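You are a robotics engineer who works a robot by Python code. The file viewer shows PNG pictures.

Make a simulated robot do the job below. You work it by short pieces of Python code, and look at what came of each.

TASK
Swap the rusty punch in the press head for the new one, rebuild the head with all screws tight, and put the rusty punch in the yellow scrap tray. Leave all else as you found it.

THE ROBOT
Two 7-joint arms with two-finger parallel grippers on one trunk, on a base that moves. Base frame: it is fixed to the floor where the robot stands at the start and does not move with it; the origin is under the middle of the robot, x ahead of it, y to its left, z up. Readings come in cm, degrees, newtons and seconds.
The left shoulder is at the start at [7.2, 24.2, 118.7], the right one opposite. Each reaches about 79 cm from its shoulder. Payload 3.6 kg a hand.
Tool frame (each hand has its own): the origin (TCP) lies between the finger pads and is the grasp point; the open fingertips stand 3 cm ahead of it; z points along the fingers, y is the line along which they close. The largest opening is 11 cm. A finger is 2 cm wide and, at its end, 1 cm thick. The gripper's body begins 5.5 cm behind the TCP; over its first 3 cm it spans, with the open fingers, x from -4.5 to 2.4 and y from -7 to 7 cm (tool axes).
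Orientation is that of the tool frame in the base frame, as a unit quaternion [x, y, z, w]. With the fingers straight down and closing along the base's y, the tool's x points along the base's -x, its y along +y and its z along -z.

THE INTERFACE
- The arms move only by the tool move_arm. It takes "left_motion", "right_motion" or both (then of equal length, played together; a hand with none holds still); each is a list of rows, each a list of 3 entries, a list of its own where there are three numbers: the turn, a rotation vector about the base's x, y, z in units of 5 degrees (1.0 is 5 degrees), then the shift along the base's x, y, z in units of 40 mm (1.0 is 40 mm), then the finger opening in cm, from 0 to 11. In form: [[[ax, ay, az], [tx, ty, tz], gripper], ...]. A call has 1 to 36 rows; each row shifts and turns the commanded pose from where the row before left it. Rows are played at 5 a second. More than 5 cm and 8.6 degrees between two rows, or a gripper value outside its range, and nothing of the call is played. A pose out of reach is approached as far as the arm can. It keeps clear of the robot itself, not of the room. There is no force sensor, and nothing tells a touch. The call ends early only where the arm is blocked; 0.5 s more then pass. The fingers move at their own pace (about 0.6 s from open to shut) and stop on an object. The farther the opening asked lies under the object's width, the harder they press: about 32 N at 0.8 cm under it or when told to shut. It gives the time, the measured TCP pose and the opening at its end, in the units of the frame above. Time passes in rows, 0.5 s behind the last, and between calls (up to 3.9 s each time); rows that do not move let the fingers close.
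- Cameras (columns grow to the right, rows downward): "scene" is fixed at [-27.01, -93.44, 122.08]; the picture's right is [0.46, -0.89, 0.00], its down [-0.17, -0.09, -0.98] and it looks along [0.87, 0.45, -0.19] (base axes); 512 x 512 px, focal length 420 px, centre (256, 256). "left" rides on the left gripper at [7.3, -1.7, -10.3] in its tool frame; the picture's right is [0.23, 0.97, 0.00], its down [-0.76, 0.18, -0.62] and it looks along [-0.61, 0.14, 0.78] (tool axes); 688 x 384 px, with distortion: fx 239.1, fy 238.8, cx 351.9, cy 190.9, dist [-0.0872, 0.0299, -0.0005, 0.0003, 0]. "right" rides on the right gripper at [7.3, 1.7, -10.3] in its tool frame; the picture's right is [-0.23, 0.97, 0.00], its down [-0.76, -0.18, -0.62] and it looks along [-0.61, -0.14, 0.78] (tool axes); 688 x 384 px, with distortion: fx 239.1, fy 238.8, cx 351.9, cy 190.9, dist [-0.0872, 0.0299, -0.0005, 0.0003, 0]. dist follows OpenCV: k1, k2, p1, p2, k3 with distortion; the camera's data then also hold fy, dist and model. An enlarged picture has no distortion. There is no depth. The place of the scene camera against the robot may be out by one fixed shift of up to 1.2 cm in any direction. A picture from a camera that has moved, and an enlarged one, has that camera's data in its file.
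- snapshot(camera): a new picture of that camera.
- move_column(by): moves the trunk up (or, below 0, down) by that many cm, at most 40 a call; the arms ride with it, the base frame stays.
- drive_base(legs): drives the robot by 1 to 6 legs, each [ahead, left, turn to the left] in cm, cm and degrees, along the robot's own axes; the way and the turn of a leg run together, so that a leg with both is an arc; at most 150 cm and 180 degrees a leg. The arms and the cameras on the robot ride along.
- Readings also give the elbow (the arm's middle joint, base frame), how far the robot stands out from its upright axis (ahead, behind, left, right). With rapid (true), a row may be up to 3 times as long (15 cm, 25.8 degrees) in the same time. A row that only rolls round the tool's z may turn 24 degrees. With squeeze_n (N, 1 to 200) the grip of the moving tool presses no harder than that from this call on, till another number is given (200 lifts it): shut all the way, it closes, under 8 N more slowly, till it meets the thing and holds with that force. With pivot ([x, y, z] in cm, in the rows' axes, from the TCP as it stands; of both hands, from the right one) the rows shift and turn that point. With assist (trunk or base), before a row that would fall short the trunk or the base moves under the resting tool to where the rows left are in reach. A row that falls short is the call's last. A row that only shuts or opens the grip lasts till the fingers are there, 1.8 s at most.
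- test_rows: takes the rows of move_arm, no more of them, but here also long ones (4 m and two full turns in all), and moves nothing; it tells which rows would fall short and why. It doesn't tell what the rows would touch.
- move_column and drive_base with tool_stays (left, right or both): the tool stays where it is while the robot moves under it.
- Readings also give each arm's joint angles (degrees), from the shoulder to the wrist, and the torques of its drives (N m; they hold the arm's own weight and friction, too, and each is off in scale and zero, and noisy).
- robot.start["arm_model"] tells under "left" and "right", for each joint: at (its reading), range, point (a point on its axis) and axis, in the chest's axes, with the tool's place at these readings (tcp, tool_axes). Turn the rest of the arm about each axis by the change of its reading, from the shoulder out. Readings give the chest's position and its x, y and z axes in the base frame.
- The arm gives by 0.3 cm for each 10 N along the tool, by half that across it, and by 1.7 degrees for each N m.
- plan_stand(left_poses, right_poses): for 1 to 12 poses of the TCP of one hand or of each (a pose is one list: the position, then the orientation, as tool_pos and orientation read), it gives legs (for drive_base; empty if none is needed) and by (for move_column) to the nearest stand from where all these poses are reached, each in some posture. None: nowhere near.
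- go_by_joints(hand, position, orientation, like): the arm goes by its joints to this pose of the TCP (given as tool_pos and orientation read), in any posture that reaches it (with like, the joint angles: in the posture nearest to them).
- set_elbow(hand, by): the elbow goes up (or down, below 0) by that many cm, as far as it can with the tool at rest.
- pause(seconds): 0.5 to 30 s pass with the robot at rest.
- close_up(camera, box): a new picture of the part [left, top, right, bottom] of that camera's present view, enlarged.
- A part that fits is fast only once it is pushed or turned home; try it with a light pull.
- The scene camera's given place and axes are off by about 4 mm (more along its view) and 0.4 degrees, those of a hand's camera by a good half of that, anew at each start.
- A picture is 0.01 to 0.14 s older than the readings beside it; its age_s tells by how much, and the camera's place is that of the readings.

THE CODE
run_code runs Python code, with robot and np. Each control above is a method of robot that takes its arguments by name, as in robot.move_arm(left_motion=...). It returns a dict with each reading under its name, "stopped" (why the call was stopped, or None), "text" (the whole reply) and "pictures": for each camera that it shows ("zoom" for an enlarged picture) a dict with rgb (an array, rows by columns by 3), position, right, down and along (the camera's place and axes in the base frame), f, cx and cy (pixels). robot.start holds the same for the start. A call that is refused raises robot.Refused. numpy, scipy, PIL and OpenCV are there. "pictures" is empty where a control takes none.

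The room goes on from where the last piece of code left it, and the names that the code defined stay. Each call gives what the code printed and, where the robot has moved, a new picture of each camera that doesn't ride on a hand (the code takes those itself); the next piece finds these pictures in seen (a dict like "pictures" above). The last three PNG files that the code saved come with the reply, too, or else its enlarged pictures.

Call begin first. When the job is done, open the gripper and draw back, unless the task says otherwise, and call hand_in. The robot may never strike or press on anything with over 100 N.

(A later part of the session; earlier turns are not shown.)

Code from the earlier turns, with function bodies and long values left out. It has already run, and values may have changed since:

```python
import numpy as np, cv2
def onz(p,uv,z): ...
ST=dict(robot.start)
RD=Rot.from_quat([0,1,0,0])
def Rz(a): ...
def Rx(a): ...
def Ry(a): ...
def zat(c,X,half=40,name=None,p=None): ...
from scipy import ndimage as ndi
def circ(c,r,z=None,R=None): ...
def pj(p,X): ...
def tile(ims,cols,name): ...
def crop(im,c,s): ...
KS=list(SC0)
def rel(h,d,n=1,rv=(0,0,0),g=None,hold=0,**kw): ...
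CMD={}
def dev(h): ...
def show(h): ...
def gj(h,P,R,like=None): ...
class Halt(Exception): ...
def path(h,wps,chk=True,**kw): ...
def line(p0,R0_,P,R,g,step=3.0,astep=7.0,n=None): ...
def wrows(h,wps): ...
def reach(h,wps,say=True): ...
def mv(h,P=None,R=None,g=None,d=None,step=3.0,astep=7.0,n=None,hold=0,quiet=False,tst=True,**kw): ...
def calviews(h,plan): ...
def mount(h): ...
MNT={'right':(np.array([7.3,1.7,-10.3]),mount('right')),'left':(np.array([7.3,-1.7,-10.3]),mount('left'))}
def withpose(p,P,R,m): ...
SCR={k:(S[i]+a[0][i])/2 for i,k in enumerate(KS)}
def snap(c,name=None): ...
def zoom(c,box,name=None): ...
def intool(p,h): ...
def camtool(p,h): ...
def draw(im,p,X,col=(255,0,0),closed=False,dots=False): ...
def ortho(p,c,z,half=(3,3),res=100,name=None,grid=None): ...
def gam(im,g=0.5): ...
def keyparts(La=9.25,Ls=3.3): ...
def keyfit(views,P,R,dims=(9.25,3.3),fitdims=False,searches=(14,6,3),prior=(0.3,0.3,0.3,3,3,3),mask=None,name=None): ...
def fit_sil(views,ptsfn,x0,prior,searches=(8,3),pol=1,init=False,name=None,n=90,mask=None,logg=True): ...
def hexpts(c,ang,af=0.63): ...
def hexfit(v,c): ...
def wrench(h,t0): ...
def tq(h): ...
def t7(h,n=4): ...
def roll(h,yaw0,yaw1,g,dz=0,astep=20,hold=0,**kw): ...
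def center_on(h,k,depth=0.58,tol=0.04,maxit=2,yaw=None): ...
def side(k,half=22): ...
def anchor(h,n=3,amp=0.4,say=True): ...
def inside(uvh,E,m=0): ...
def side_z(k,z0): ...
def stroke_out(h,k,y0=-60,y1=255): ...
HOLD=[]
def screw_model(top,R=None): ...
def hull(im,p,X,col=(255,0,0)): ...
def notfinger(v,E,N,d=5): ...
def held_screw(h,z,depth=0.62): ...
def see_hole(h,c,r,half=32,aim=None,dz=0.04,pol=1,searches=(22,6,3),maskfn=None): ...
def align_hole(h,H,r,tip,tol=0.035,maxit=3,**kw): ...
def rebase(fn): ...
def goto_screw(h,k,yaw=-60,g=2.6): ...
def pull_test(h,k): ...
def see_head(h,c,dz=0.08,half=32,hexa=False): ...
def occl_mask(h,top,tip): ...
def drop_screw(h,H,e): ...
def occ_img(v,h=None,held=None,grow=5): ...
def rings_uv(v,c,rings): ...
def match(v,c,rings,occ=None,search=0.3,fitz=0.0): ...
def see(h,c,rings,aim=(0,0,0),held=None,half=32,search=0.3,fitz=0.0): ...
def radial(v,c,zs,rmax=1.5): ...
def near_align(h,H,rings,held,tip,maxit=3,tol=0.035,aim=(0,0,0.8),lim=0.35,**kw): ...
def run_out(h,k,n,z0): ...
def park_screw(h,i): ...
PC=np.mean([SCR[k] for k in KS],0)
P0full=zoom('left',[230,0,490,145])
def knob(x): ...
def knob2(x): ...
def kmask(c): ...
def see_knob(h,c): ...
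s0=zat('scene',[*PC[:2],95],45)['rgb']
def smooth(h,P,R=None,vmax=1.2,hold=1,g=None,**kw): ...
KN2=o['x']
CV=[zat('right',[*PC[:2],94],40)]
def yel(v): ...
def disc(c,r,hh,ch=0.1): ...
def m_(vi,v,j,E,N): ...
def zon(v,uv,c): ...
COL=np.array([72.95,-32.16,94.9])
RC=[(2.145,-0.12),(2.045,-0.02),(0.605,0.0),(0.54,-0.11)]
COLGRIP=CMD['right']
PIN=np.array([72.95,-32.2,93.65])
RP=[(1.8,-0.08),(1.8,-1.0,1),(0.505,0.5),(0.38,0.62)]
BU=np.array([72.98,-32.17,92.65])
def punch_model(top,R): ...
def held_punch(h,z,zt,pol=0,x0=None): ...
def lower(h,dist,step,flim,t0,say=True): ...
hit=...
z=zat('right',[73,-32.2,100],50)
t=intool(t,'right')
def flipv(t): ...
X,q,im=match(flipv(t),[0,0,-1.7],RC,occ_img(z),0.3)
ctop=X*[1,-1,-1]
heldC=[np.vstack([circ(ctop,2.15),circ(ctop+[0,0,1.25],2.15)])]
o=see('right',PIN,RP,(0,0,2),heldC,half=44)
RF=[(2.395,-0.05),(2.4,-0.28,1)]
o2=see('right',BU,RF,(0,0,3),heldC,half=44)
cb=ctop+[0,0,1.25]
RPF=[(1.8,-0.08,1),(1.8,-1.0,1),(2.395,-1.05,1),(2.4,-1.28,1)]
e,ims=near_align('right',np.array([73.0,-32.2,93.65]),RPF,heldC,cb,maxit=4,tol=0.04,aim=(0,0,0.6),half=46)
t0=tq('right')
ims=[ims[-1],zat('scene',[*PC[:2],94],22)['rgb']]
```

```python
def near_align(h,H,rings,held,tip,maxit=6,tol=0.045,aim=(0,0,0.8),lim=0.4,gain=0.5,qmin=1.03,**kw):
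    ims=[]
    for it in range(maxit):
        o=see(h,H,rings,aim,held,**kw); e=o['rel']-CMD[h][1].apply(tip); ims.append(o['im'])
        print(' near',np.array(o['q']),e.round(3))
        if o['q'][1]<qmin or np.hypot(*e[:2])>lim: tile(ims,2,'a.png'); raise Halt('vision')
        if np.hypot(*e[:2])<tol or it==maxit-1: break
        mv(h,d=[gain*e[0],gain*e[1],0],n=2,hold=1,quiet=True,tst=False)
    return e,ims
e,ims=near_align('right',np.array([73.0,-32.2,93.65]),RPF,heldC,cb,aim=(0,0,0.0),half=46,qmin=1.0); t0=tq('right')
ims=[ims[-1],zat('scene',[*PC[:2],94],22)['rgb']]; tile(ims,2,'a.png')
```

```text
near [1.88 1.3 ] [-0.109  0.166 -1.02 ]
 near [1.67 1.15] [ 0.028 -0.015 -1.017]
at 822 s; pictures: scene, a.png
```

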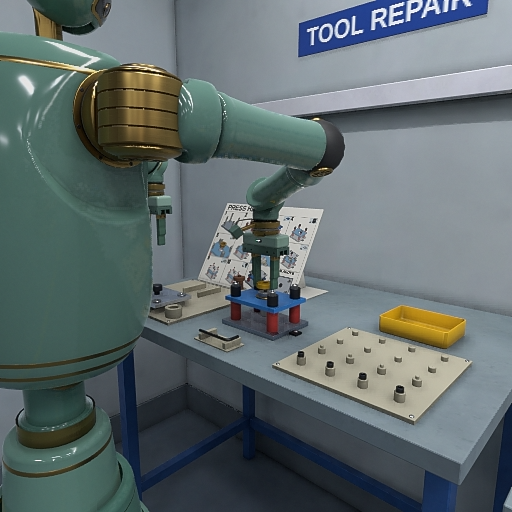

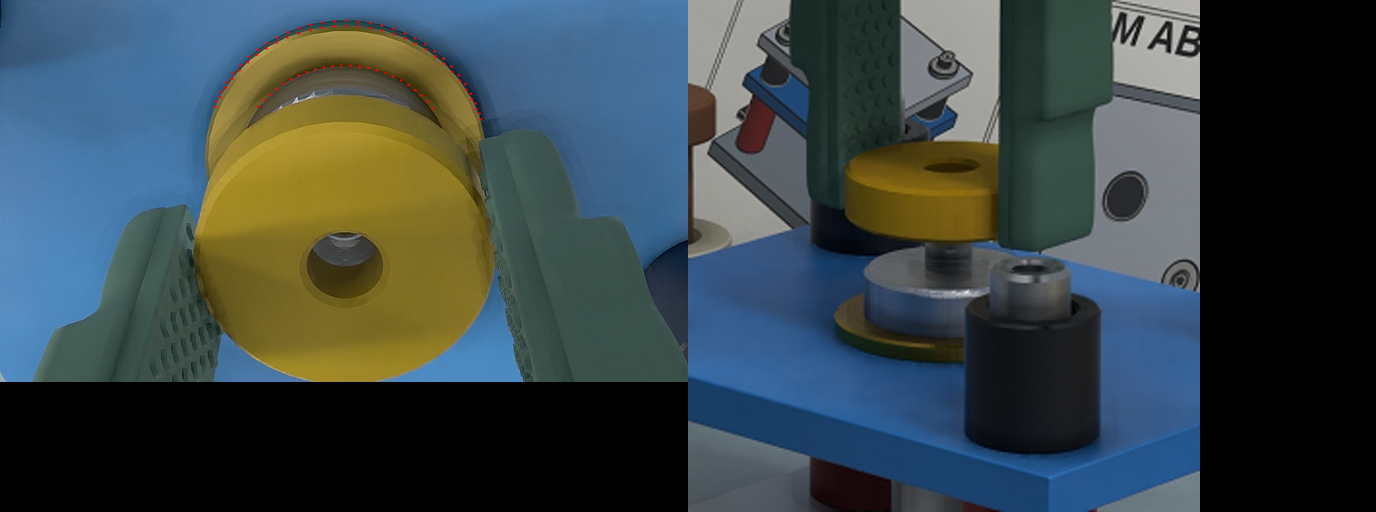

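```python
hit=lower('right',0.6,0.3,4.5,t0)
if not hit: hit=lower('right',0.75,0.12,4.5,t0)
ims=[zat('scene',[*PC[:2],93],24)['rgb'],CV[2]['rgb'],zat('right',COL,46)['rgb']]; tile(ims,2,'a.png'); show('right'); print(COLGRIP[0],hit)
```

```text
z 97.31 [ 1.8   2.8  -0.9  -0.55  0.37 -0.01] [-0.   -0.06  0.06]
  z 97.01 [ 1.7   2.8  -1.2  -0.57  0.33 -0.03] [ 0.1  -0.02 -0.03]
  z 96.89 [ 2.7   3.5  -2.2  -0.7   0.57 -0.01] [-0.03 -0.02  0.12]
  z 96.77 [ 2.4   2.7  -1.9  -0.51  0.5   0.06] [-0.09 -0.05  0.02]
  z 96.65 [-0.6   0.3  -0.4  -0.06  0.    0.01] [-0.07 -0.12 -0.  ]
  z 96.53 [ 3.    1.8  -1.5  -0.34  0.75  0.1 ] [0.13 0.02 0.03]
  z 96.41 [ 2.4   1.8  -4.2  -0.63  1.03  0.06] [0.13 0.01 0.14]
  z 96.29 [ 2.9   2.7  -6.1  -0.52  0.59  0.05] [0.13 0.01 0.26]
right cmd [ 73.02 -32.28  96.29] rpy [-0.  0.  0.] dev [0.13 0.01 0.26] [-0.1 -0.1  0.1] w 4.27 q [89, 14, -108, 78, 113, -83, 89]
[ 73.0014716  -32.19622236  96.49183003] True
at 826 s; pictures: scene, a.png
```

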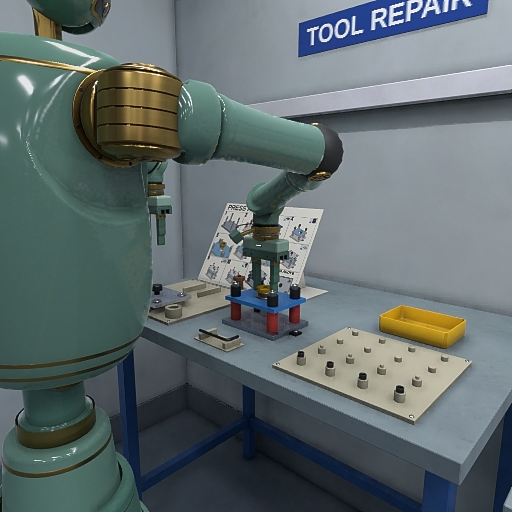

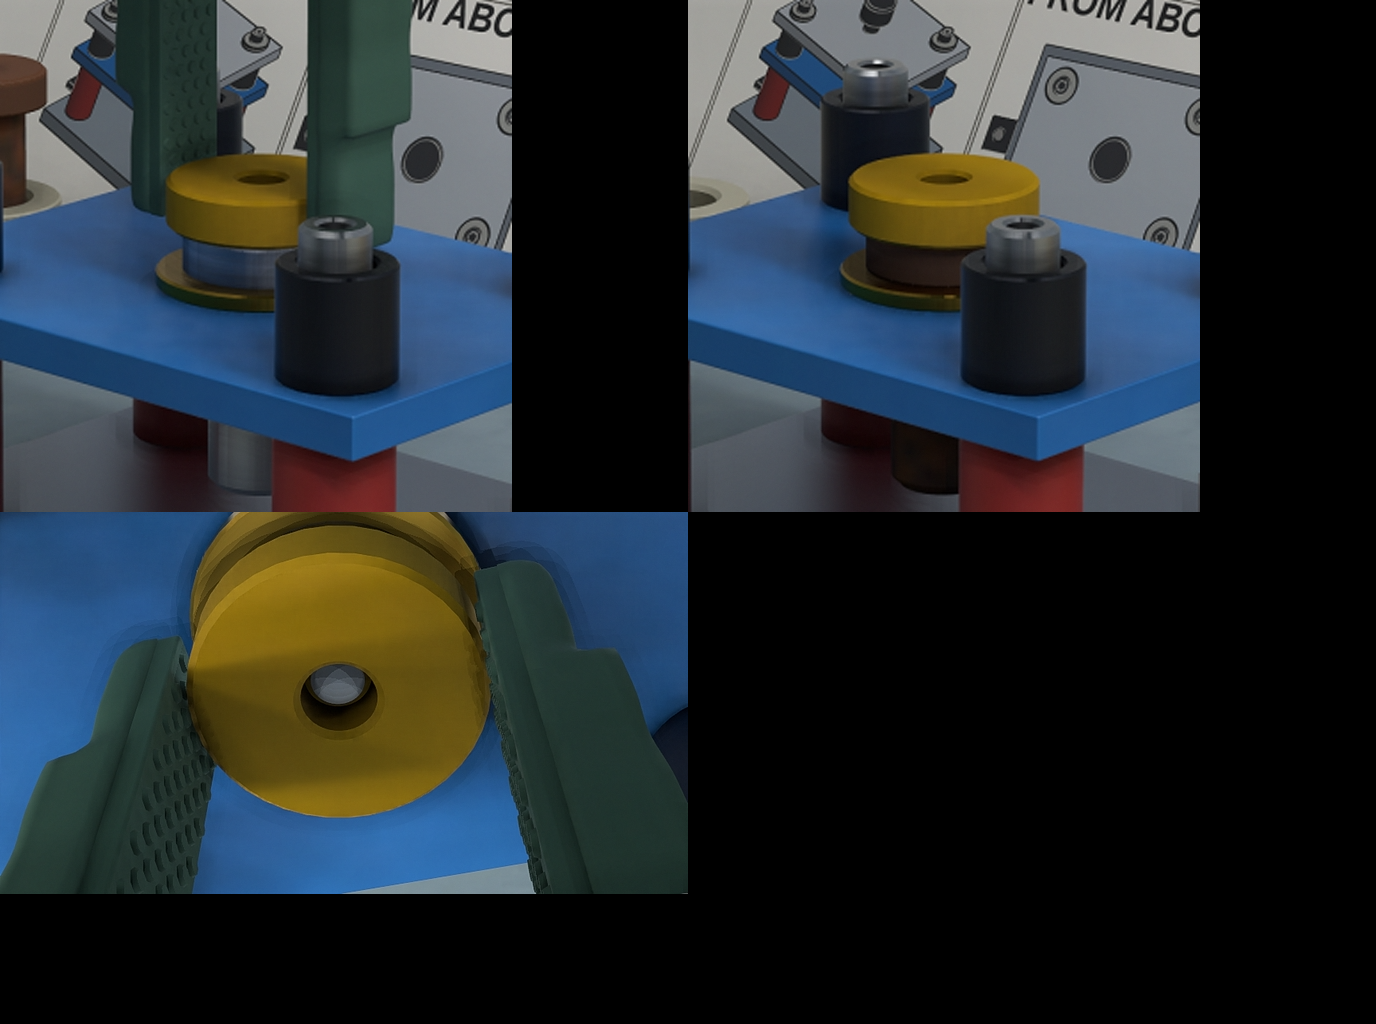

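```python
mv('right',d=[-0.05,0.06,0.2],n=2,hold=1,quiet=True,tst=False)
mv('right',g=5.8,hold=3,quiet=True); mv('right',d=[0,0,3],step=0.7,quiet=True)
ims=[zat('scene',[*PC[:2],93],24)['rgb'],CV[2]['rgb']]
mv('right',[72,-32.2,104],RD,g=11,hold=1); V=snap('right'); POST={}; im2=[]
RPO=[(0.8,-0.15),(0.66,0),(0.42,0)]
for k in KS:
    c=np.r_[SCR[k][:2],95.76]; z=zat('right',c,32,None,V); X,q,im=match(z,c,RPO,occ_img(z)); print(k,np.array(q),X.round(2),(X-c).round(2)); im2.append(crop(im,pj(z,X)[0],150))
    if k=='FL': radial(z,X,np.arange(-0.3,0.12,0.02),1.0)
tile(ims,2,'a.png'); tile(im2,4,'b.png')
```

```text
right cmd [ 72.  -32.2 104. ] rpy [0. 0. 0.] dev [-0.01  0.04 -0.01] [-0.1 -0.1  0.1] w 10.95 q [98, 16, -107, 86, 121, -89, 95]
FR [2.49 2.36] [ 68.79 -38.03  95.76] [0.05 0.08 0.  ]
FL [2.27 1.52] [ 68.9  -26.1   95.76] [0.06 0.03 0.  ]
[(np.float64(0.455), np.float64(-0.04), np.float64(3.86)), (np.float64(0.795), np.float64(-0.16), np.float64(3.67)), (np.float64(0.675), np.float64(-0.04), np.float64(3.33)), (np.float64(0.375), np.float64(-0.12), np.float64(3.3)), (np.float64(0.405), np.float64(-0.24), np.float64(2.7)), (np.float64(0.705), np.float64(0.1), np.float64(2.09)), (np.float64(0.765), np.float64(-0.3), np.float64(1.9)), (np.float64(0.845), np.float64(-0.3), np.float64(1.75))]
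BR [2.26 1.77] [ 77.13 -38.1   95.76] [0.   0.09 0.  ]
BL [2.17 1.83] [ 77.23 -26.19  95.76] [0.   0.01 0.  ]
at 830 s; pictures: scene, a.png, b.png
```

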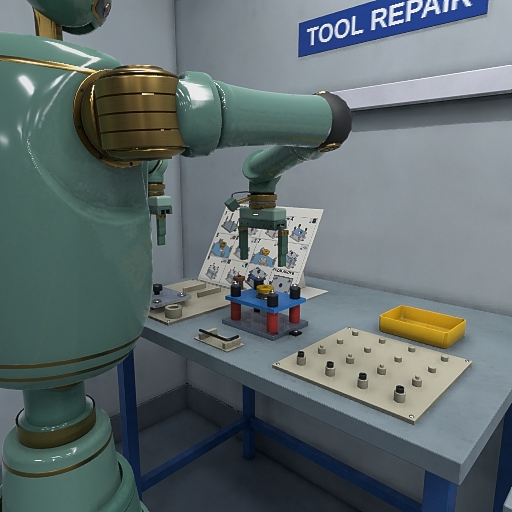

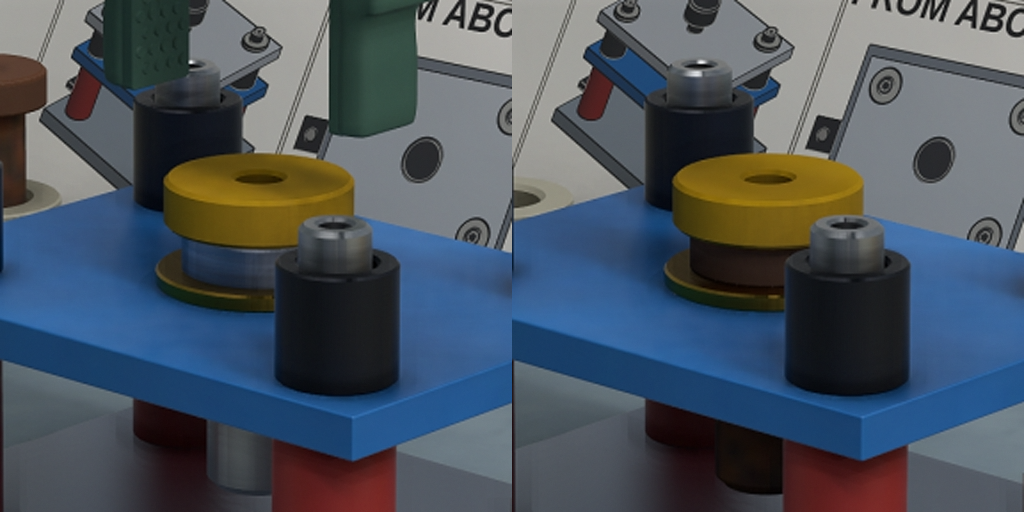

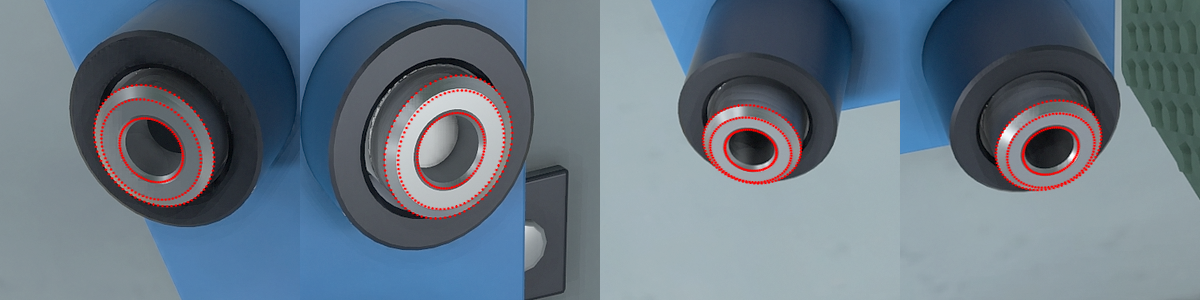

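```python
mv('right',[64,-60,110],RD,g=2.6,quiet=True)
def plate_pts(x,dims):
    a,b=dims[:2]; th=dims[2]; R=Rz(x[3])
    if len(x)>4: R=R*Rx(x[4])*Ry(x[5])
    return R.apply([[sa*a/2,sb*b/2,zz] for sa in (-1,1) for sb in (-1,1) for zz in (0,-th)])+x[:3]
def pmask(vi,v,j,E,N): return notfinger(v,E,N,6)&notfinger(v,E,N,-6)
anchor('left',2); mv('left',[KN2[0],KN2[1],100],RD,g=5.2,hold=1)
z=zoom('left',[215,0,515,167])
x,q,ims=fit_sil([z],lambda x:plate_pts(x[:4],[x[4],x[5],1.0]),[KN2[0],KN2[1],88.47,-0.4,11.8,15.8],[.3,.3,.02,1,.3,.3],searches=(10,5,3),pol=0,mask=pmask,n=300); print(x.round(3),q)
o=see_knob('left',KN2); print(o['q'],o['x'].round(3)); tile(ims+[o['im']],2,'a.png')
x2,q,ims=fit_sil([P0full],lambda x:plate_pts(x[:4],[x[4],x[5],1.0]),[PC[0],PC[1],95.88,-0.4,11.8,15.8],[.3,.3,.02,1,.3,.3],searches=(10,5,3),pol=0,mask=pmask,n=300); print('seated',x2.round(3),q); tile(ims,1,'b.png')
print('posts yaw',np.degrees(np.arctan2(-(SCR['FL'][0]+SCR['BL'][0]-SCR['FR'][0]-SCR['BR'][0]),24)),np.degrees(np.arctan2(SCR['BL'][1]+SCR['BR'][1]-SCR['FL'][1]-SCR['FR'][1],16.8)))
```

```text
anchor left [-0.15 -0.05 -0.04] [ 0.22 -0.04  0.09] sd [0.05 0.05 0.07]
left cmd [ 63.94   0.63 100.  ] rpy [-0.  0. -0.] dev [-0.05  0.04 -0.13] [-0.1 -0.   0.3] w 5.23 q [72, 59, -82, 115, 107, -102, 87]
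[63.721  0.464 88.47  -0.172 11.815 15.955] (221, 0.72)
(62, 0.77) [63.764  0.444 91.362]
seated [ 72.946 -32.278  95.88   -0.383  11.819  15.789] (188, 0.84)
posts yaw -0.49430894288074656 -0.47904449940593236
at 836 s; pictures: scene, a.png, b.png
```

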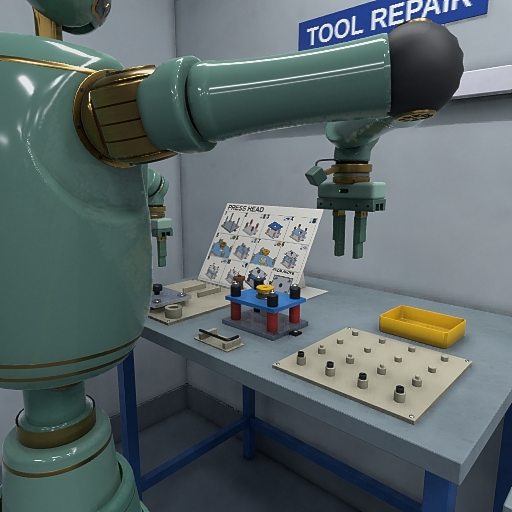

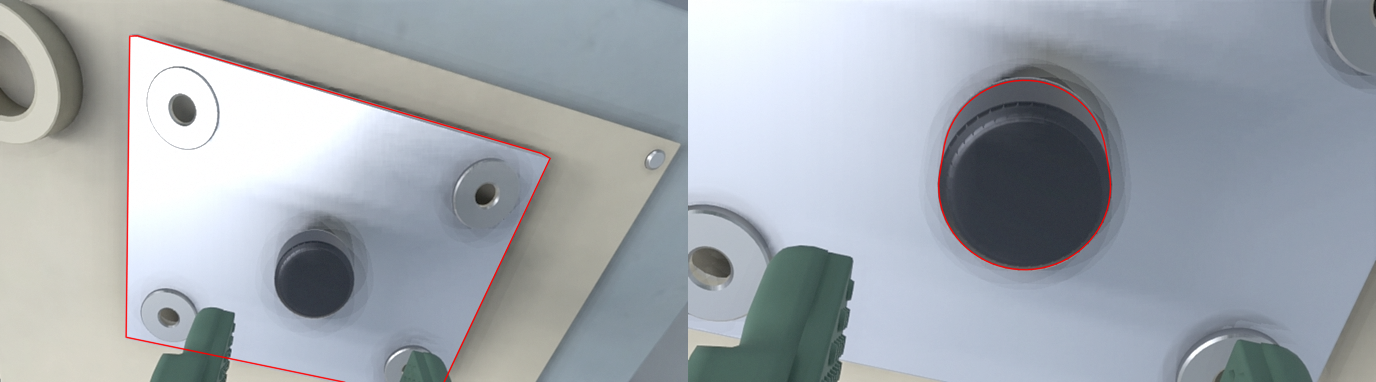

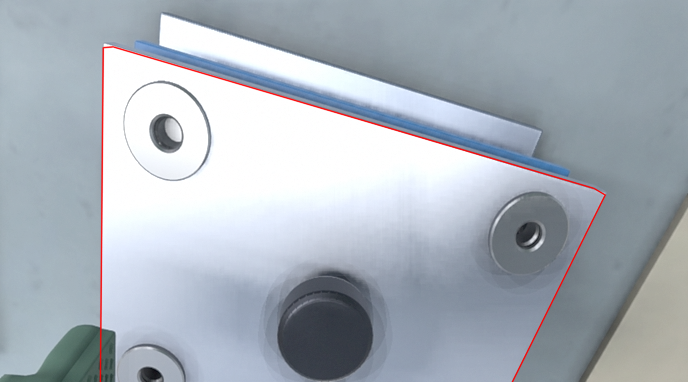

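```python
KN2=np.array([63.8,0.5,91.4]); ims=[]
for zt,gain in ((-3.2,1),(-1.9,0.7),(-1.14,0.6)):
    o=see_knob('left',KN2); e=o['rel']-[0,0,zt]; print(o['q'],o['x'].round(2),e.round(2))
    assert o['q'][1]>0.45 and np.hypot(*e[:2])<0.5
    mv('left',d=e*[gain,gain,1],step=0.8,hold=1,quiet=True,tst=False)
o=see_knob('left',KN2); print(o['q'],o['rel'].round(2)); assert np.hypot(*o['rel'][:2])<0.15
t0=tq('left'); mv('left',g=0,hold=4); mv('left',d=[0,0,1.0],step=0.2,hold=1,quiet=True); print(wrench('left',t0))
smooth('left',[*CMD['left'][0][:2],104.5],vmax=1.2); smooth('left',[72.96,-32.2,104.5],vmax=2.0); smooth('left',[72.96,-32.2,102.6],vmax=0.5); show('left')
z=zoom('left',[215,0,515,167]); t=dict(z); t.pop('_R'); t=flipv(intool(t,'left'))
x,q,ims=fit_sil([t],lambda x:plate_pts(x,[11.8,15.8,1.0]),[0,0,-3.98,0,0,0],[.2,.1,.1,1,1,1],searches=(10,5,3),pol=0,mask=pmask,n=300); print('in hand',x.round(3),q); PH=x
tile(ims+[zat('scene',[*PC[:2],95],45)['rgb']],2,'a.png')
```

```text
(61, 0.82) [63.73  0.44 91.42] [-0.08 -0.15 -5.36]
(60, 0.52) [63.78  0.51 91.39] [-0.05  0.02 -1.26]
(64, 0.45) [63.64  0.49 91.38] [-0.03 -0.07 -0.73]
Traceback (most recent call last):
  File "code88", line 4, in <module>
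    assert o['q'][1]>0.45 and np.hypot(*e[:2])<0.5
           ^^^^^^^^^^^^^^^^^^^^^^^^^^^^^^^^^^^^^^^
AssertionError
at 839 s; pictures: scene, 1816_zoom.png, 1819_zoom.png, 1822_zoom.png
```

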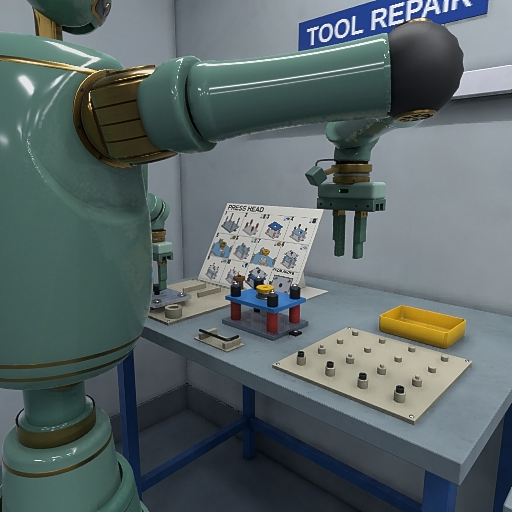

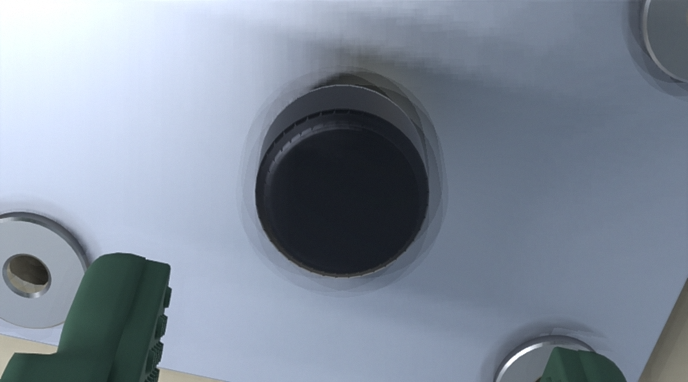

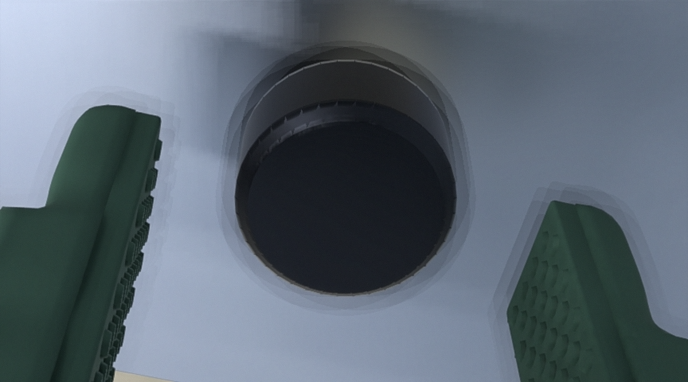

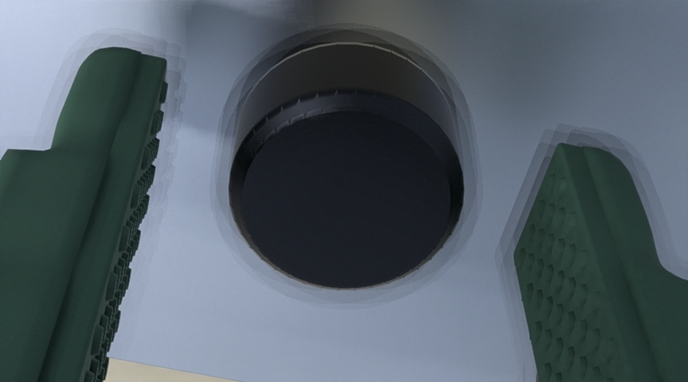

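```python
mv('left',d=e*[0.5,0.5,1],step=0.8,hold=1,quiet=True,tst=False)
o=see_knob('left',KN2); print(o['q'],o['rel'].round(2)); assert np.hypot(*o['rel'][:2])<0.18
t0=tq('left'); mv('left',g=0,hold=4); mv('left',d=[0,0,1.0],step=0.2,hold=1,quiet=True); print(wrench('left',t0))
smooth('left',[*CMD['left'][0][:2],104.5],vmax=1.2); smooth('left',[72.96,-32.2,104.5],vmax=2.0); smooth('left',[72.96,-32.2,102.6],vmax=0.5); show('left')
z=zoom('left',[215,0,515,167]); t=dict(z); t.pop('_R'); t=flipv(intool(t,'left'))
def flipv(t):
    q=dict(t); F=RD.as_matrix(); q['position']=F@t['position']; q['_R']=F@t['_R']; q['right'],q['down'],q['along']=q['_R'].T; return q
t=dict(z); t.pop('_R'); t=flipv(intool(t,'left'))
x,q,ims=fit_sil([t],lambda x:plate_pts(x,[11.8,15.8,1.0]),[0,0,-3.98,0,0,0],[.2,.1,.1,1,1,1],searches=(10,5,3),pol=0,mask=pmask,n=300); print('in hand',x.round(3),q); PH=x
tile(ims+[o['im'],zat('scene',[*PC[:2],95],45)['rgb']],2,'a.png')
```

```text
(64, 0.64) [ 0.04 -0.03 -1.24]
left cmd [63.81  0.46 92.64] rpy [-0.  0. -0.] dev [0.01 0.12 0.03] [-0.2  0.1  0.3] w 3.12 q [63, 56, -83, 109, 95, -93, 82]
[ 1.8  -1.6   8.3   0.43  0.36  0.07]
left cmd [ 72.96 -32.2  102.6 ] rpy [-0.  0. -0.] dev [-0.01 -0.08  0.13] [-0.1  0.1  0.2] w 3.12 q [82, -3, -86, 64, 112, -108, 100]
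in hand [ 0.273  0.099 -3.866 -0.32   1.103  0.258] (186, 0.71)
at 854 s; pictures: scene, a.png
```

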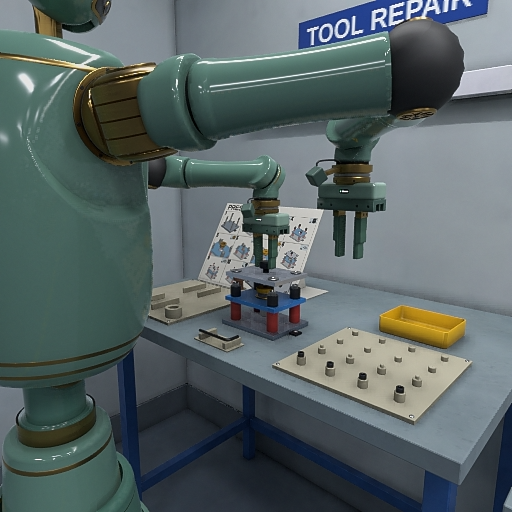

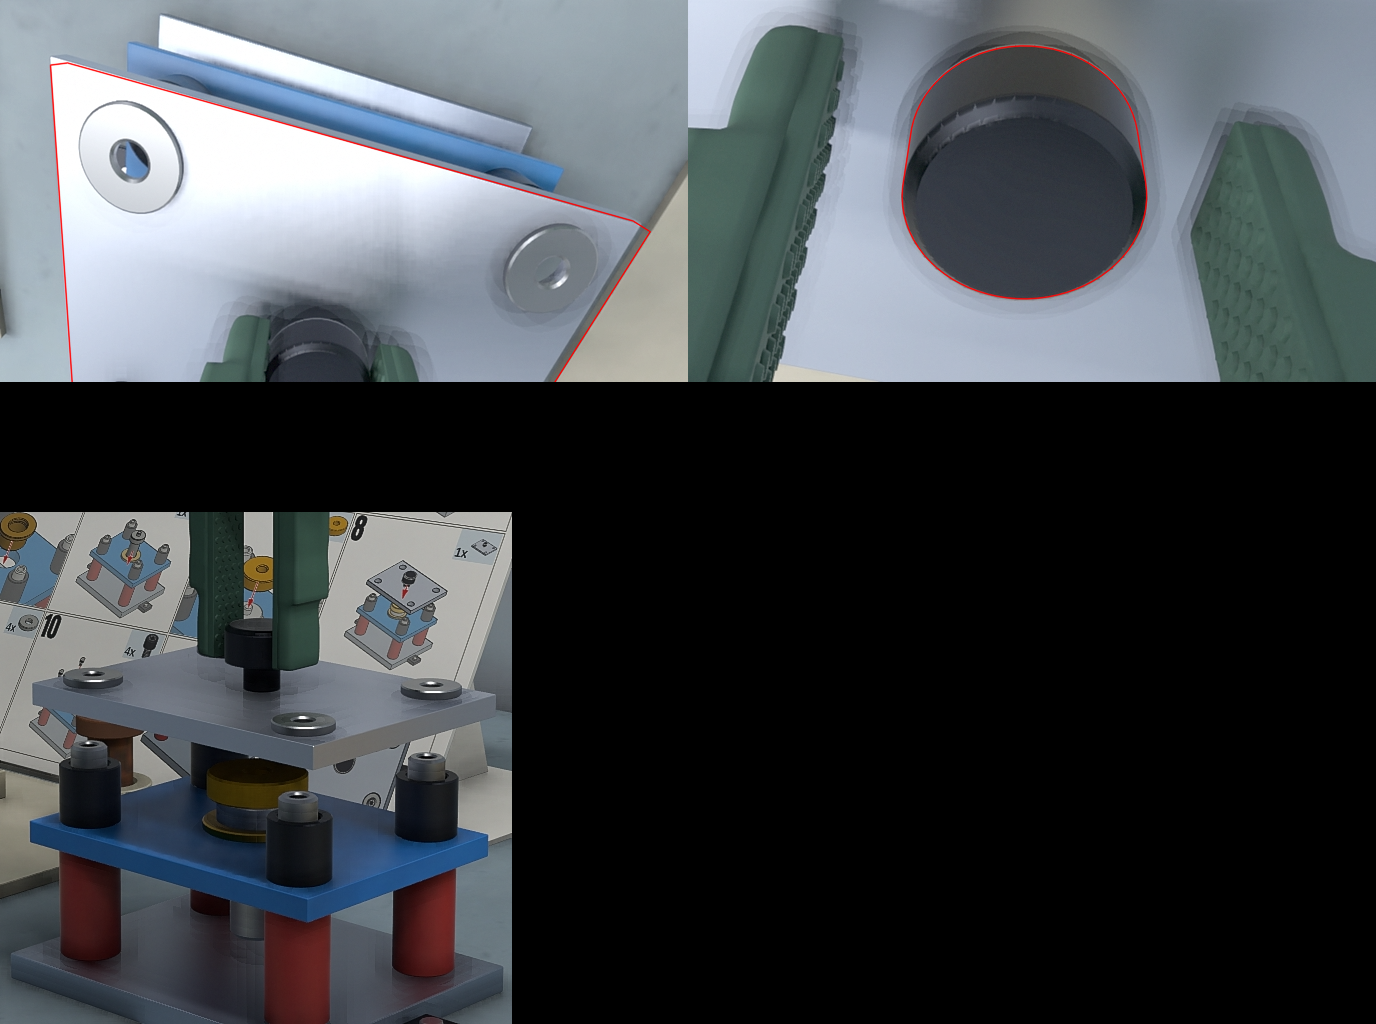

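```python
from scipy.optimize import minimize
def segfit(v,segfn,x0,scale,occ=None,sigmas=(4,2,1),n=40,starts=1,seed=0,prior=None):
    g=np.log(v['rgb'].astype(float)+15)*60; x0=np.array(x0,float); scale=np.array(scale,float); t=np.linspace(0.03,0.97,n)[:,None]
    G={}
    for s in sigmas:
        gx=np.dstack([ndi.gaussian_filter(g[...,c],s,order=(0,1)) for c in (0,2)]); gy=np.dstack([ndi.gaussian_filter(g[...,c],s,order=(1,0)) for c in (0,2)])
        if occ is not None: gx*=(1-occ)[...,None]; gy*=(1-occ)[...,None]
        G[s]=(gx*s,gy*s)
    def sc(x,s):
        Ps=[];Ns=[]
        for a,b in segfn(x):
            uv=pj(v,a+(np.array(b)-a)*t); d=uv[-1]-uv[0]; Ps.append(uv); Ns.append(np.tile([d[1],-d[0]]/np.linalg.norm(d),(n,1)))
        P=np.vstack(Ps);N=np.vstack(Ns);co=[P[:,1],P[:,0]]
        m=sum((ndi.map_coordinates(G[s][0][...,c],co,order=1)*N[:,0]+ndi.map_coordinates(G[s][1][...,c],co,order=1)*N[:,1])**2 for c in (0,1))
        return np.mean((m+0.01)**0.25)-(0 if prior is None else 0.003*np.sum(((x-x0)/np.array(prior))**2))
    rng=np.random.default_rng(seed); best=None
    for st in range(starts):
        x=x0+(rng.normal(size=len(x0))*scale if st else 0)
        for s in sigmas: x=minimize(lambda y:-sc(y,s),x,method='Nelder-Mead',options=dict(initial_simplex=np.vstack([x,x+np.diag(scale*s/4)]),xatol=1e-3,fatol=1e-5)).x
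        if best is None or sc(x,sigmas[-1])>best[0]: best=(sc(x,sigmas[-1]),x)
    return best[1],round(best[0],2)
def drawsegs(im,v,segs,col=(255,0,0)):
    for a,b in segs: draw(im,v,[a,b],col)
    return im
def top_segs(x):
    R=Rz(x[3]); P=lambda a,b,c=0:R.apply([a,b,c])+x[:3]
    return [(P(-5.9,-7.9),P(-5.9,7.9)),(P(-5.9,-7.9,-1),P(-5.9,7.9,-1)),(P(-5.9,-7.9),P(0,-7.9)),(P(-5.9,7.9),P(0,7.9))]
def base_segs(x,w=None):
    w=x[3] if w is None else w; R=Rz(x[2]); P=lambda a,b:R.apply([a,b,0])+[x[0],x[1],86.2]
    return [(P(0,-w/2),P(0,w/2)),(P(0,-w/2),P(1.3,-w/2)),(P(0,w/2),P(1.3,w/2))]
a_=onz(P0full,(162,14),86.2); b_=onz(P0full,(542,131),86.2); print(a_,b_)
xb0,q=segfit(P0full,base_segs,[*((a_+b_)/2)[:2],-0.4,np.linalg.norm(a_-b_)],[.05,.05,.2,.05],sigmas=(2,1)); print(xb0.round(3),q)
xt0,q=segfit(P0full,top_segs,[72.9,-32.28,95.88,-0.4],[.08,.05,.05,.2],occ_img(P0full),sigmas=(2,1),starts=6); print(xt0.round(3),q)
im0=drawsegs(drawsegs(P0full['rgb'].copy(),P0full,base_segs(xb0)),P0full,top_segs(xt0))
def rel_plate(xt,xb):
    d=Rz(-xb[2]).apply([xt[0]-xb[0],xt[1]-xb[1],0]); return np.array([d[0],d[1],xt[3]-xb[2]])
REL0=rel_plate(xt0,xb0); print('ref',REL0.round(3))
def plate_err():
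    z=zoom('left',[215,0,515,167]); P,R=camtool(z,'left')
    xb,q1=segfit(z,lambda x:base_segs(x,xb0[3]),xb0[:3],[.1,.1,.3],sigmas=(3,1.5,1),starts=4)
    xt,q2=segfit(z,top_segs,[P[0],P[1],P[2]-4.05,-0.4],[.08,.05,.08,.2],occ_img(z),sigmas=(2,1),starts=8)
    e=rel_plate(xt,xb)-REL0; print('plate',xt.round(2),'inhand',(xt[:3]-P).round(2),'base',xb.round(2),q1,q2,'err',e.round(3))
    return e,xt,drawsegs(drawsegs(z['rgb'].copy(),z,base_segs(xb,xb0[3])),z,top_segs(xt))
e,xt,im=plate_err(); tile([im0,im],2,'a.png')
```

```text
[ 66.18450855 -40.58716264  86.2       ] [ 66.31654638 -23.83073485  86.2       ]
[ 66.233 -32.25   -0.509  16.797] 4.11
[ 72.845 -32.279  95.865  -0.512] 3.45
ref [ 6.612e+00  3.000e-02 -3.000e-03]
plate [ 73.27 -32.41  98.31  -0.49] inhand [ 0.17 -0.02 -4.15] base [ 66.45 -32.26  -0.43] 3.98 3.73 err [ 0.207 -0.126 -0.056]
at 854 s; pictures: a.png
```

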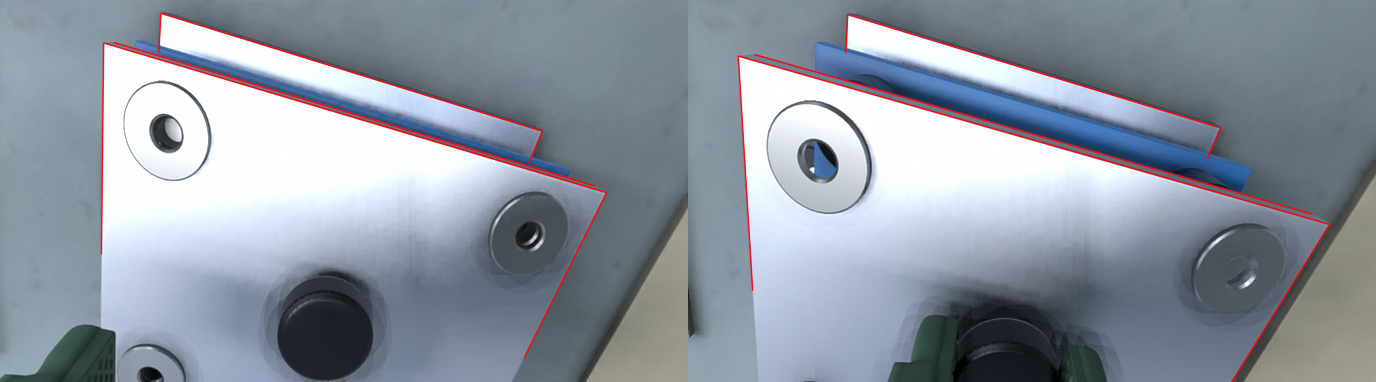

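```python
mv('left',d=[-0.16,0.09,-(xt[2]-97.15)],step=0.4,hold=1,quiet=True,tst=False)
for it in range(4):
    e,xt,im=plate_err()
    if np.hypot(*e[:2])<0.06: break
    assert np.hypot(*e[:2])<0.4
    mv('left',d=[-0.5*e[0],-0.5*e[1],0],n=2,hold=1,quiet=True,tst=False)
s=zat('scene',[*PC[:2],95],45); tile([s['rgb'],s0,im],2,'a.png'); show('left')
```

```text
plate [ 72.84 -32.19  97.24  -0.47] inhand [ 0.16 -0.02 -4.14] base [ 66.24 -32.18  -0.41] 3.99 3.37 err [-0.007  0.01  -0.056]
left cmd [ 72.8  -32.11 101.44] rpy [-0.  0. -0.] dev [-0.01 -0.01 -0.06] [-0.1  0.1  0.2] w 3.12 q [81, -2, -86, 64, 110, -106, 100]
at 855 s; pictures: scene, a.png
```

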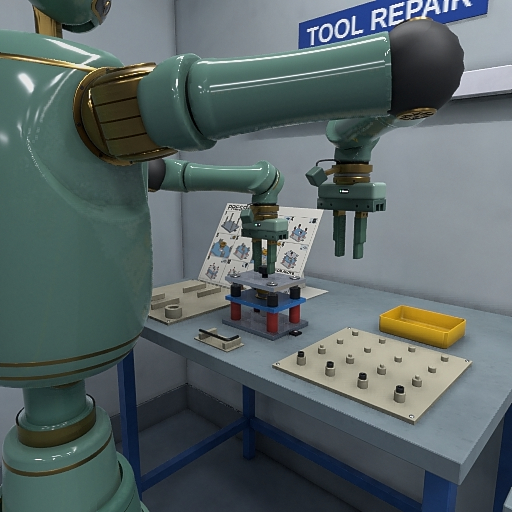

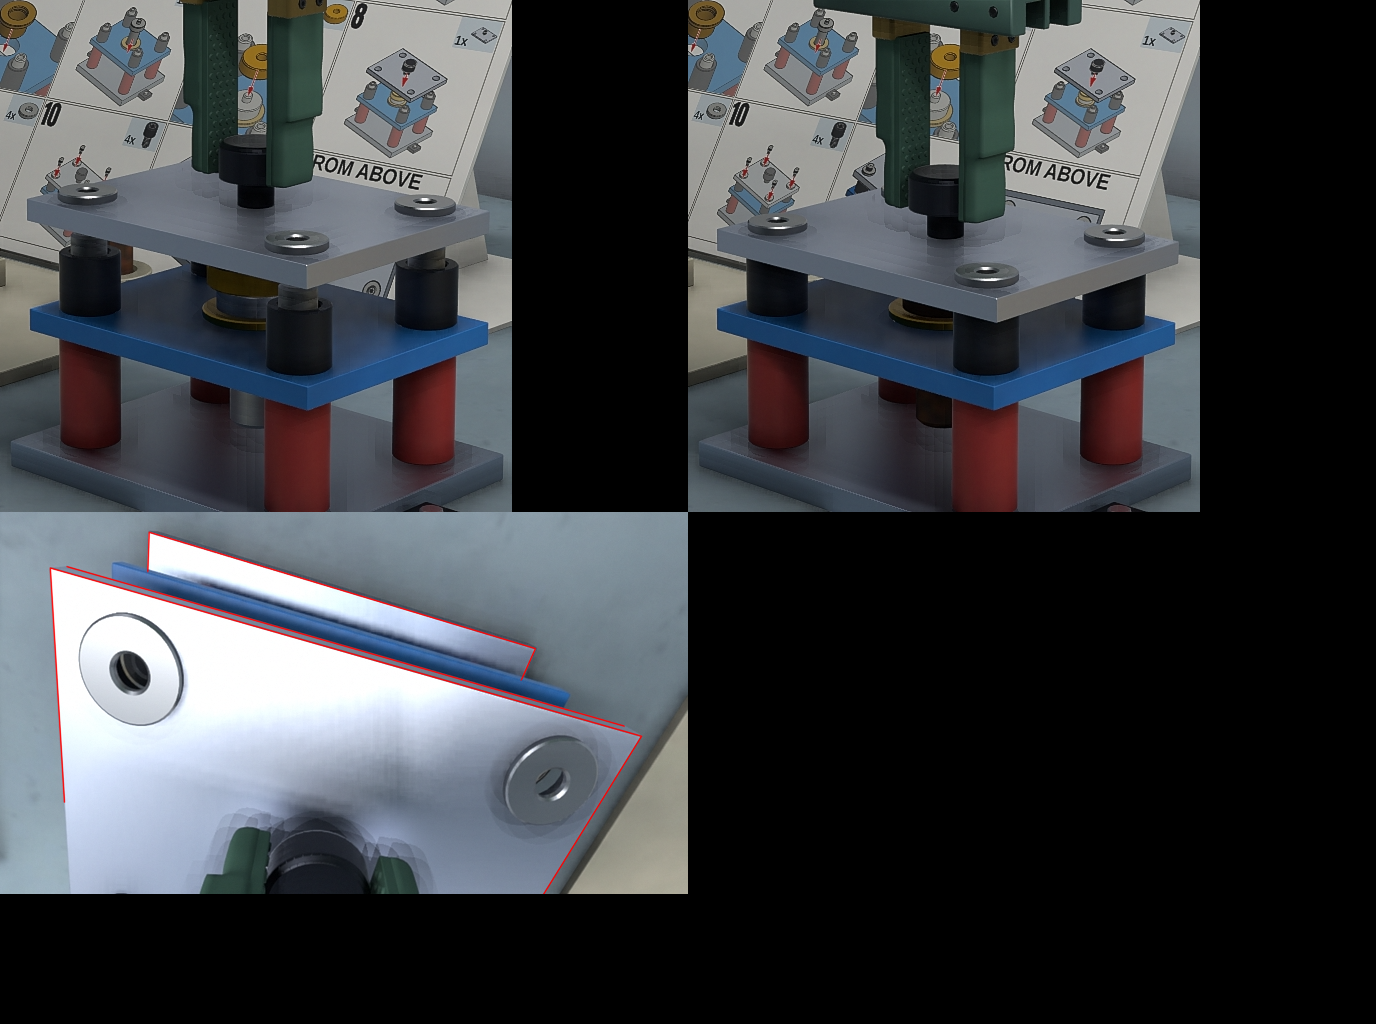

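```python
t0=tq('left'); hit=lower('left',2.0,0.18,8,t0)
s=zat('scene',[*PC[:2],95],45); tile([s['rgb'],s0],2,'a.png'); show('left')
```

```text
z 101.26 [-2.7   0.4  -1.6  -0.18 -0.69  0.01] [ 0.11 -0.01 -0.05]
  z 101.08 [ 2.   -2.8  -2.6   0.33  0.17 -0.06] [ 0.15 -0.14 -0.03]
  z 100.9 [ 1.7  -3.4  -2.4   0.55  0.22 -0.02] [-0.02 -0.1  -0.07]
  z 100.72 [ 1.1  -1.6  -2.    0.31  0.24 -0.02] [ 0.04 -0.08 -0.12]
  z 100.54 [ 1.4  -2.1  -1.6   0.38  0.09 -0.05] [ 0.01 -0.08 -0.02]
  z 100.36 [-0.9  -0.7  -1.5   0.11 -0.32 -0.01] [ 0.01 -0.05 -0.04]
  z 100.18 [ 0.4  -2.   -2.1   0.31 -0.01  0.02] [ 0.09  0.19 -0.06]
  z 100.0 [-2.7   0.3  -4.   -0.07 -0.53  0.05] [-0.11 -0.08  0.11]
  z 99.82 [-1.6  -1.4  -9.8   0.51 -0.1   0.1 ] [-0.12 -0.08  0.29]
left cmd [ 72.8  -32.11  99.82] rpy [-0.  0. -0.] dev [-0.12 -0.08  0.29] [-0.1  0.1  0.2] w 3.12 q [79, -3, -87, 63, 108, -105, 99]
at 860 s; pictures: scene, a.png
```

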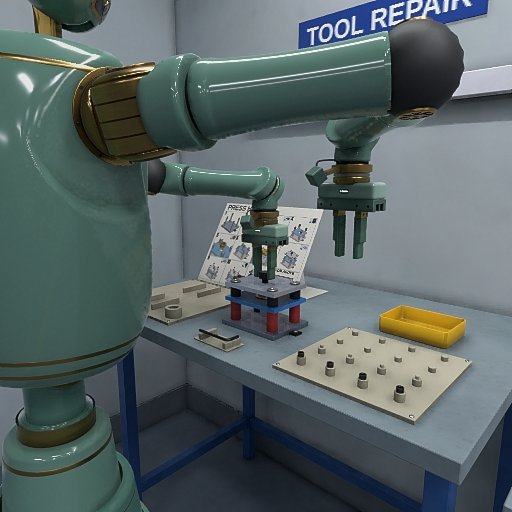

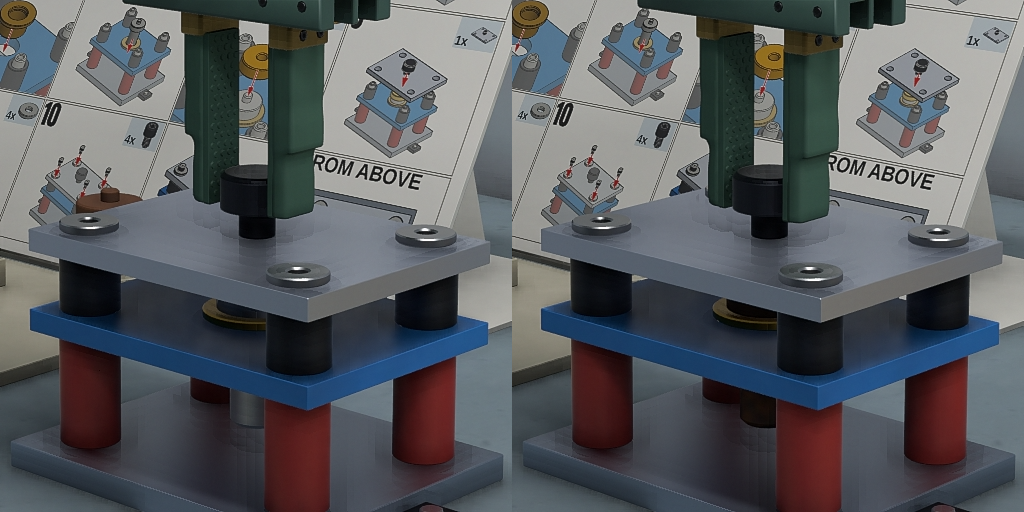

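```python
mv('left',g=5.2,hold=3,quiet=True); mv('left',d=[0,0,4],step=0.8,quiet=True); mv('left',d=[0,0,5],quiet=True); mv('left',[62,3,112],RD,quiet=True)
ims=[]; WV={}
for k in KS:
    c=np.r_[SCR[k][:2],96.19]; R=Ry(12)*RD if k[0]=='F' else Rz(90)*Ry(12)*RD
    P=c+[0,0,19]-R.apply(MNT['right'][0]); mv('right',[CMD['right'][0][0],CMD['right'][0][1],108],quiet=True); mv('right',P,R,hold=1)
    z=zat('right',c,32); WV[k]=z; ims.append(gam(ortho(z,c,96.19,(1.6,1.6),110),0.7))
tile(ims,4,'a.png')
```

```text
right cmd [ 73.74 -39.81 103.6 ] rpy [ 0. 12.  0.] dev [-0.02  0.    0.04] [-0.3  0.1  0.2] w 2.61 q [97, 22, -107, 75, 137, -100, 81]
right cmd [ 73.84 -27.83 103.6 ] rpy [ 0. 12.  0.] dev [-0.05 -0.16  0.  ] [-0.2  0.1  0. ] w 2.61 q [95, 3, -106, 60, 140, -101, 86]
right cmd [ 78.82 -33.19 103.6 ] rpy [-0. 12. 90.] dev [ 0.07 -0.11  0.11] [-0.2 -0.   0.1] w 2.61 q [89, 5, -93, 58, 118, -116, 2]
right hand would fall short: row 5 (row 5: joint 2 at its end (1 is at the shoulder); short by 1.3 cm and 0.0 degrees; the last pose is in reach with the trunk moved by -5.0 cm; with assist the robot looks for a place from which the rows are in reach)
Traceback (most recent call last):
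  File "code93", line 5, in <module>
    P=c+[0,0,19]-R.apply(MNT['right'][0]); mv('right',[CMD['right'][0][0],CMD['right'][0][1],108],quiet=True); mv('right',P,R,hold=1)
                                                                                                               ~~^^^^^^^^^^^^^^^^^^^^
  File "code27", line 48, in mv
    if tst and (np.linalg.norm(P-p0)>0.5 or (R*R0_.inv()).magnitude()>0.03) and not reach(h,w): raise Halt('reach')
                                                                                                ^^^^^^^^^^^^^^^^^^^
Halt: reach
at 876 s; pictures: scene, 1870_zoom.png, 1876_zoom.png, 1882_zoom.png
```

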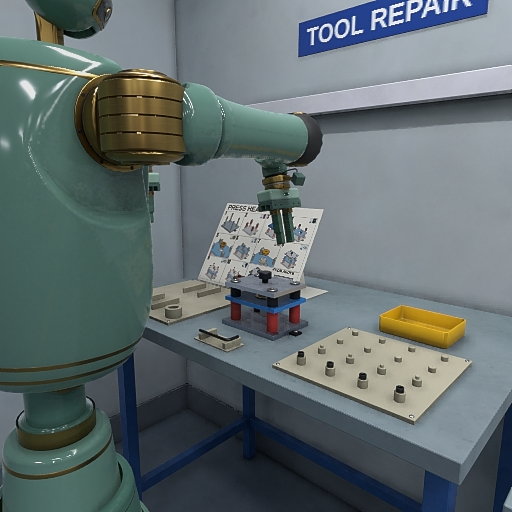

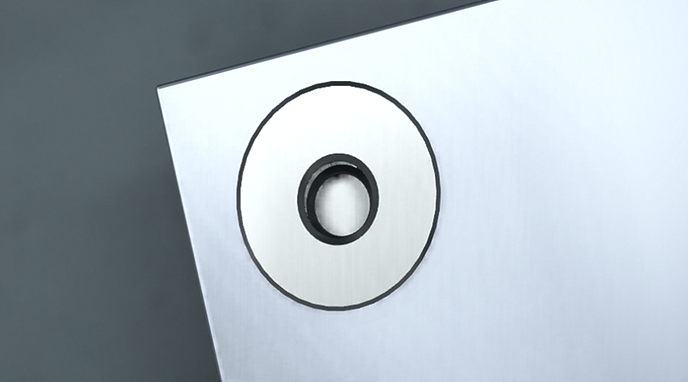

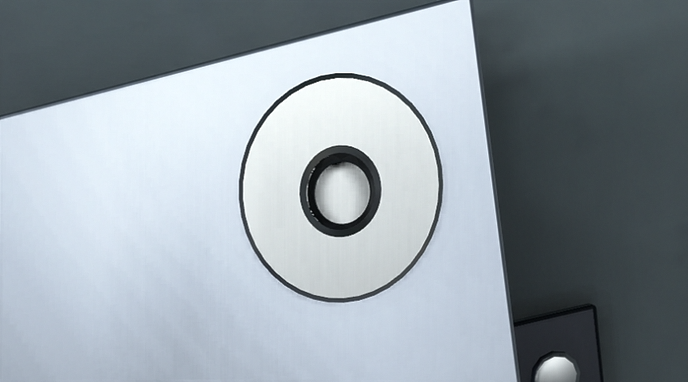

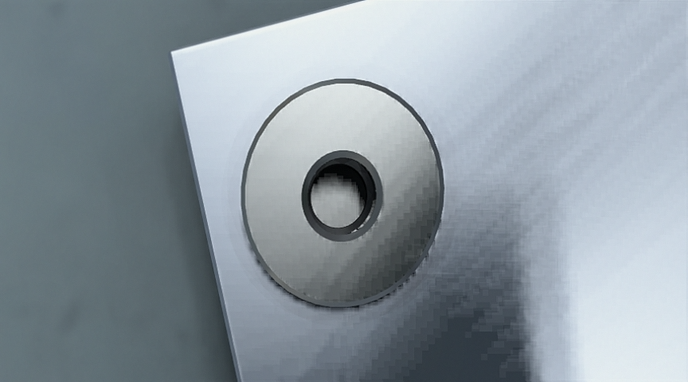

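```python
RW=[(1.3,-0.05),(1.25,0),(0.51,0),(0.43,-0.08)]; WOFF={}
for k in WV:
    z=WV[k]; c=np.r_[SCR[k][:2],96.19]; X,q,im=match(z,c,RW); Y,q2,im=match(z,np.r_[X[:2],95.0],[(0.36,0)],search=0.12); WOFF[k]=(X-Y)[:2]; print(k,np.array(q),(X-c).round(2),'washer-thread',WOFF[k].round(3),np.array(q2))
    if k=='FL': radial(z,X,[0.0],1.5)
mv('right',[77,-33,108],RD,quiet=True)
def pick_screw(h,i,depth=0.62):
    H=HOLD[i]; c=np.array([H[0],H[1],88.24])
    p=CMD[h][0]
    if p[2]<105: mv(h,[p[0],p[1],105],quiet=True)
    mv(h,[H[0],H[1],105],RD,g=2.6,quiet=True); mv(h,[H[0],H[1],94],quiet=True); anchor(h,2); mv(h,[H[0],H[1],92.3],hold=1,quiet=True); ims=[]
    for zt,gain in ((-3.0,0.8),(-(3-depth),0.6),(-(3-depth),0.5),(-(3-depth),0.5),(None,0)):
        o=see_head(h,c); print(' ',o['q'],o['x'].round(2),o['rel'].round(2))
        if o['q'][1]<0.5 or np.hypot(*o['rel'][:2])>0.45: tile([o['im']],1,'a.png'); raise Halt('vision')
        if zt is None: break
        e=o['rel']-[0,0,zt]
        if np.hypot(*e[:2])<0.05 and abs(e[2])<0.1: break
        mv(h,d=e*[gain,gain,1 if abs(e[2])>0.3 else 0.6],step=0.6,hold=1,quiet=True,tst=False)
    d=3+o['rel'][2]; mv(h,g=0,hold=3,quiet=True); mv(h,d=[0,0,3],step=0.5,hold=1,quiet=True)
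    z=zat(h,CMD[h][0]-[0,0,3.5],32); top,tip,x,q,im=held_screw(h,z,d); print('held',top.round(2),tip.round(2),x.round(2),q,ST[h+'_width'])
    if q[1]<0.7 or abs(x[3])>5 or ST[h+'_width']<0.9: tile([im],1,'a.png'); raise Halt('held')
    mv(h,[H[0],H[1],106],quiet=True)
    return top,tip,[o['im'],im]
top,tip,ims=pick_screw('right',0); tile(ims,2,'a.png')
```

```text
FR [4.05 1.89] [ 0.02 -0.07  0.  ] washer-thread [-0.062 -0.035] [3.84 3.03]
FL [4.09 2.11] [-0.06 -0.02  0.  ] washer-thread [-0.016 -0.022] [4.12 3.41]
[(np.float64(0.515), 0.0, np.float64(5.17)), (np.float64(1.24), 0.0, np.float64(4.85)), (np.float64(1.29), 0.0, np.float64(4.8)), (np.float64(0.355), 0.0, np.float64(3.26)), (np.float64(0.425), 0.0, np.float64(2.74)), (np.float64(0.26), 0.0, np.float64(1.08)), (np.float64(1.45), 0.0, np.float64(0.09)), (np.float64(0.64), 0.0, np.float64(0.09))]
BR [2.61 1.53] [0.01 0.01 0.  ] washer-thread [-0.048  0.018] [2.94 1.8 ]
anchor right [0.02 0.   0.  ] [-0.08 -0.01 -0.06] sd [0.1  0.06 0.04]
  (87, 0.74) [ 59.61 -53.13  88.23] [-0.03 -0.07 -4.22]
  (73, 0.75) [ 59.73 -53.08  88.15] [-0.1   0.   -2.85]
  (80, 0.71) [ 59.67 -53.05  88.22] [ 0.02 -0.04 -2.48]
  (77, 0.74) [ 59.71 -53.09  88.28] [ 0.04  0.01 -2.45]
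held [-0.04 -0.03  2.41] [-0.06 -0.04  4.41] [-0.04 -0.03 -0.04 -0.7   0.24] (55, 1.0) 1.17
at 892 s; pictures: scene, a.png
```

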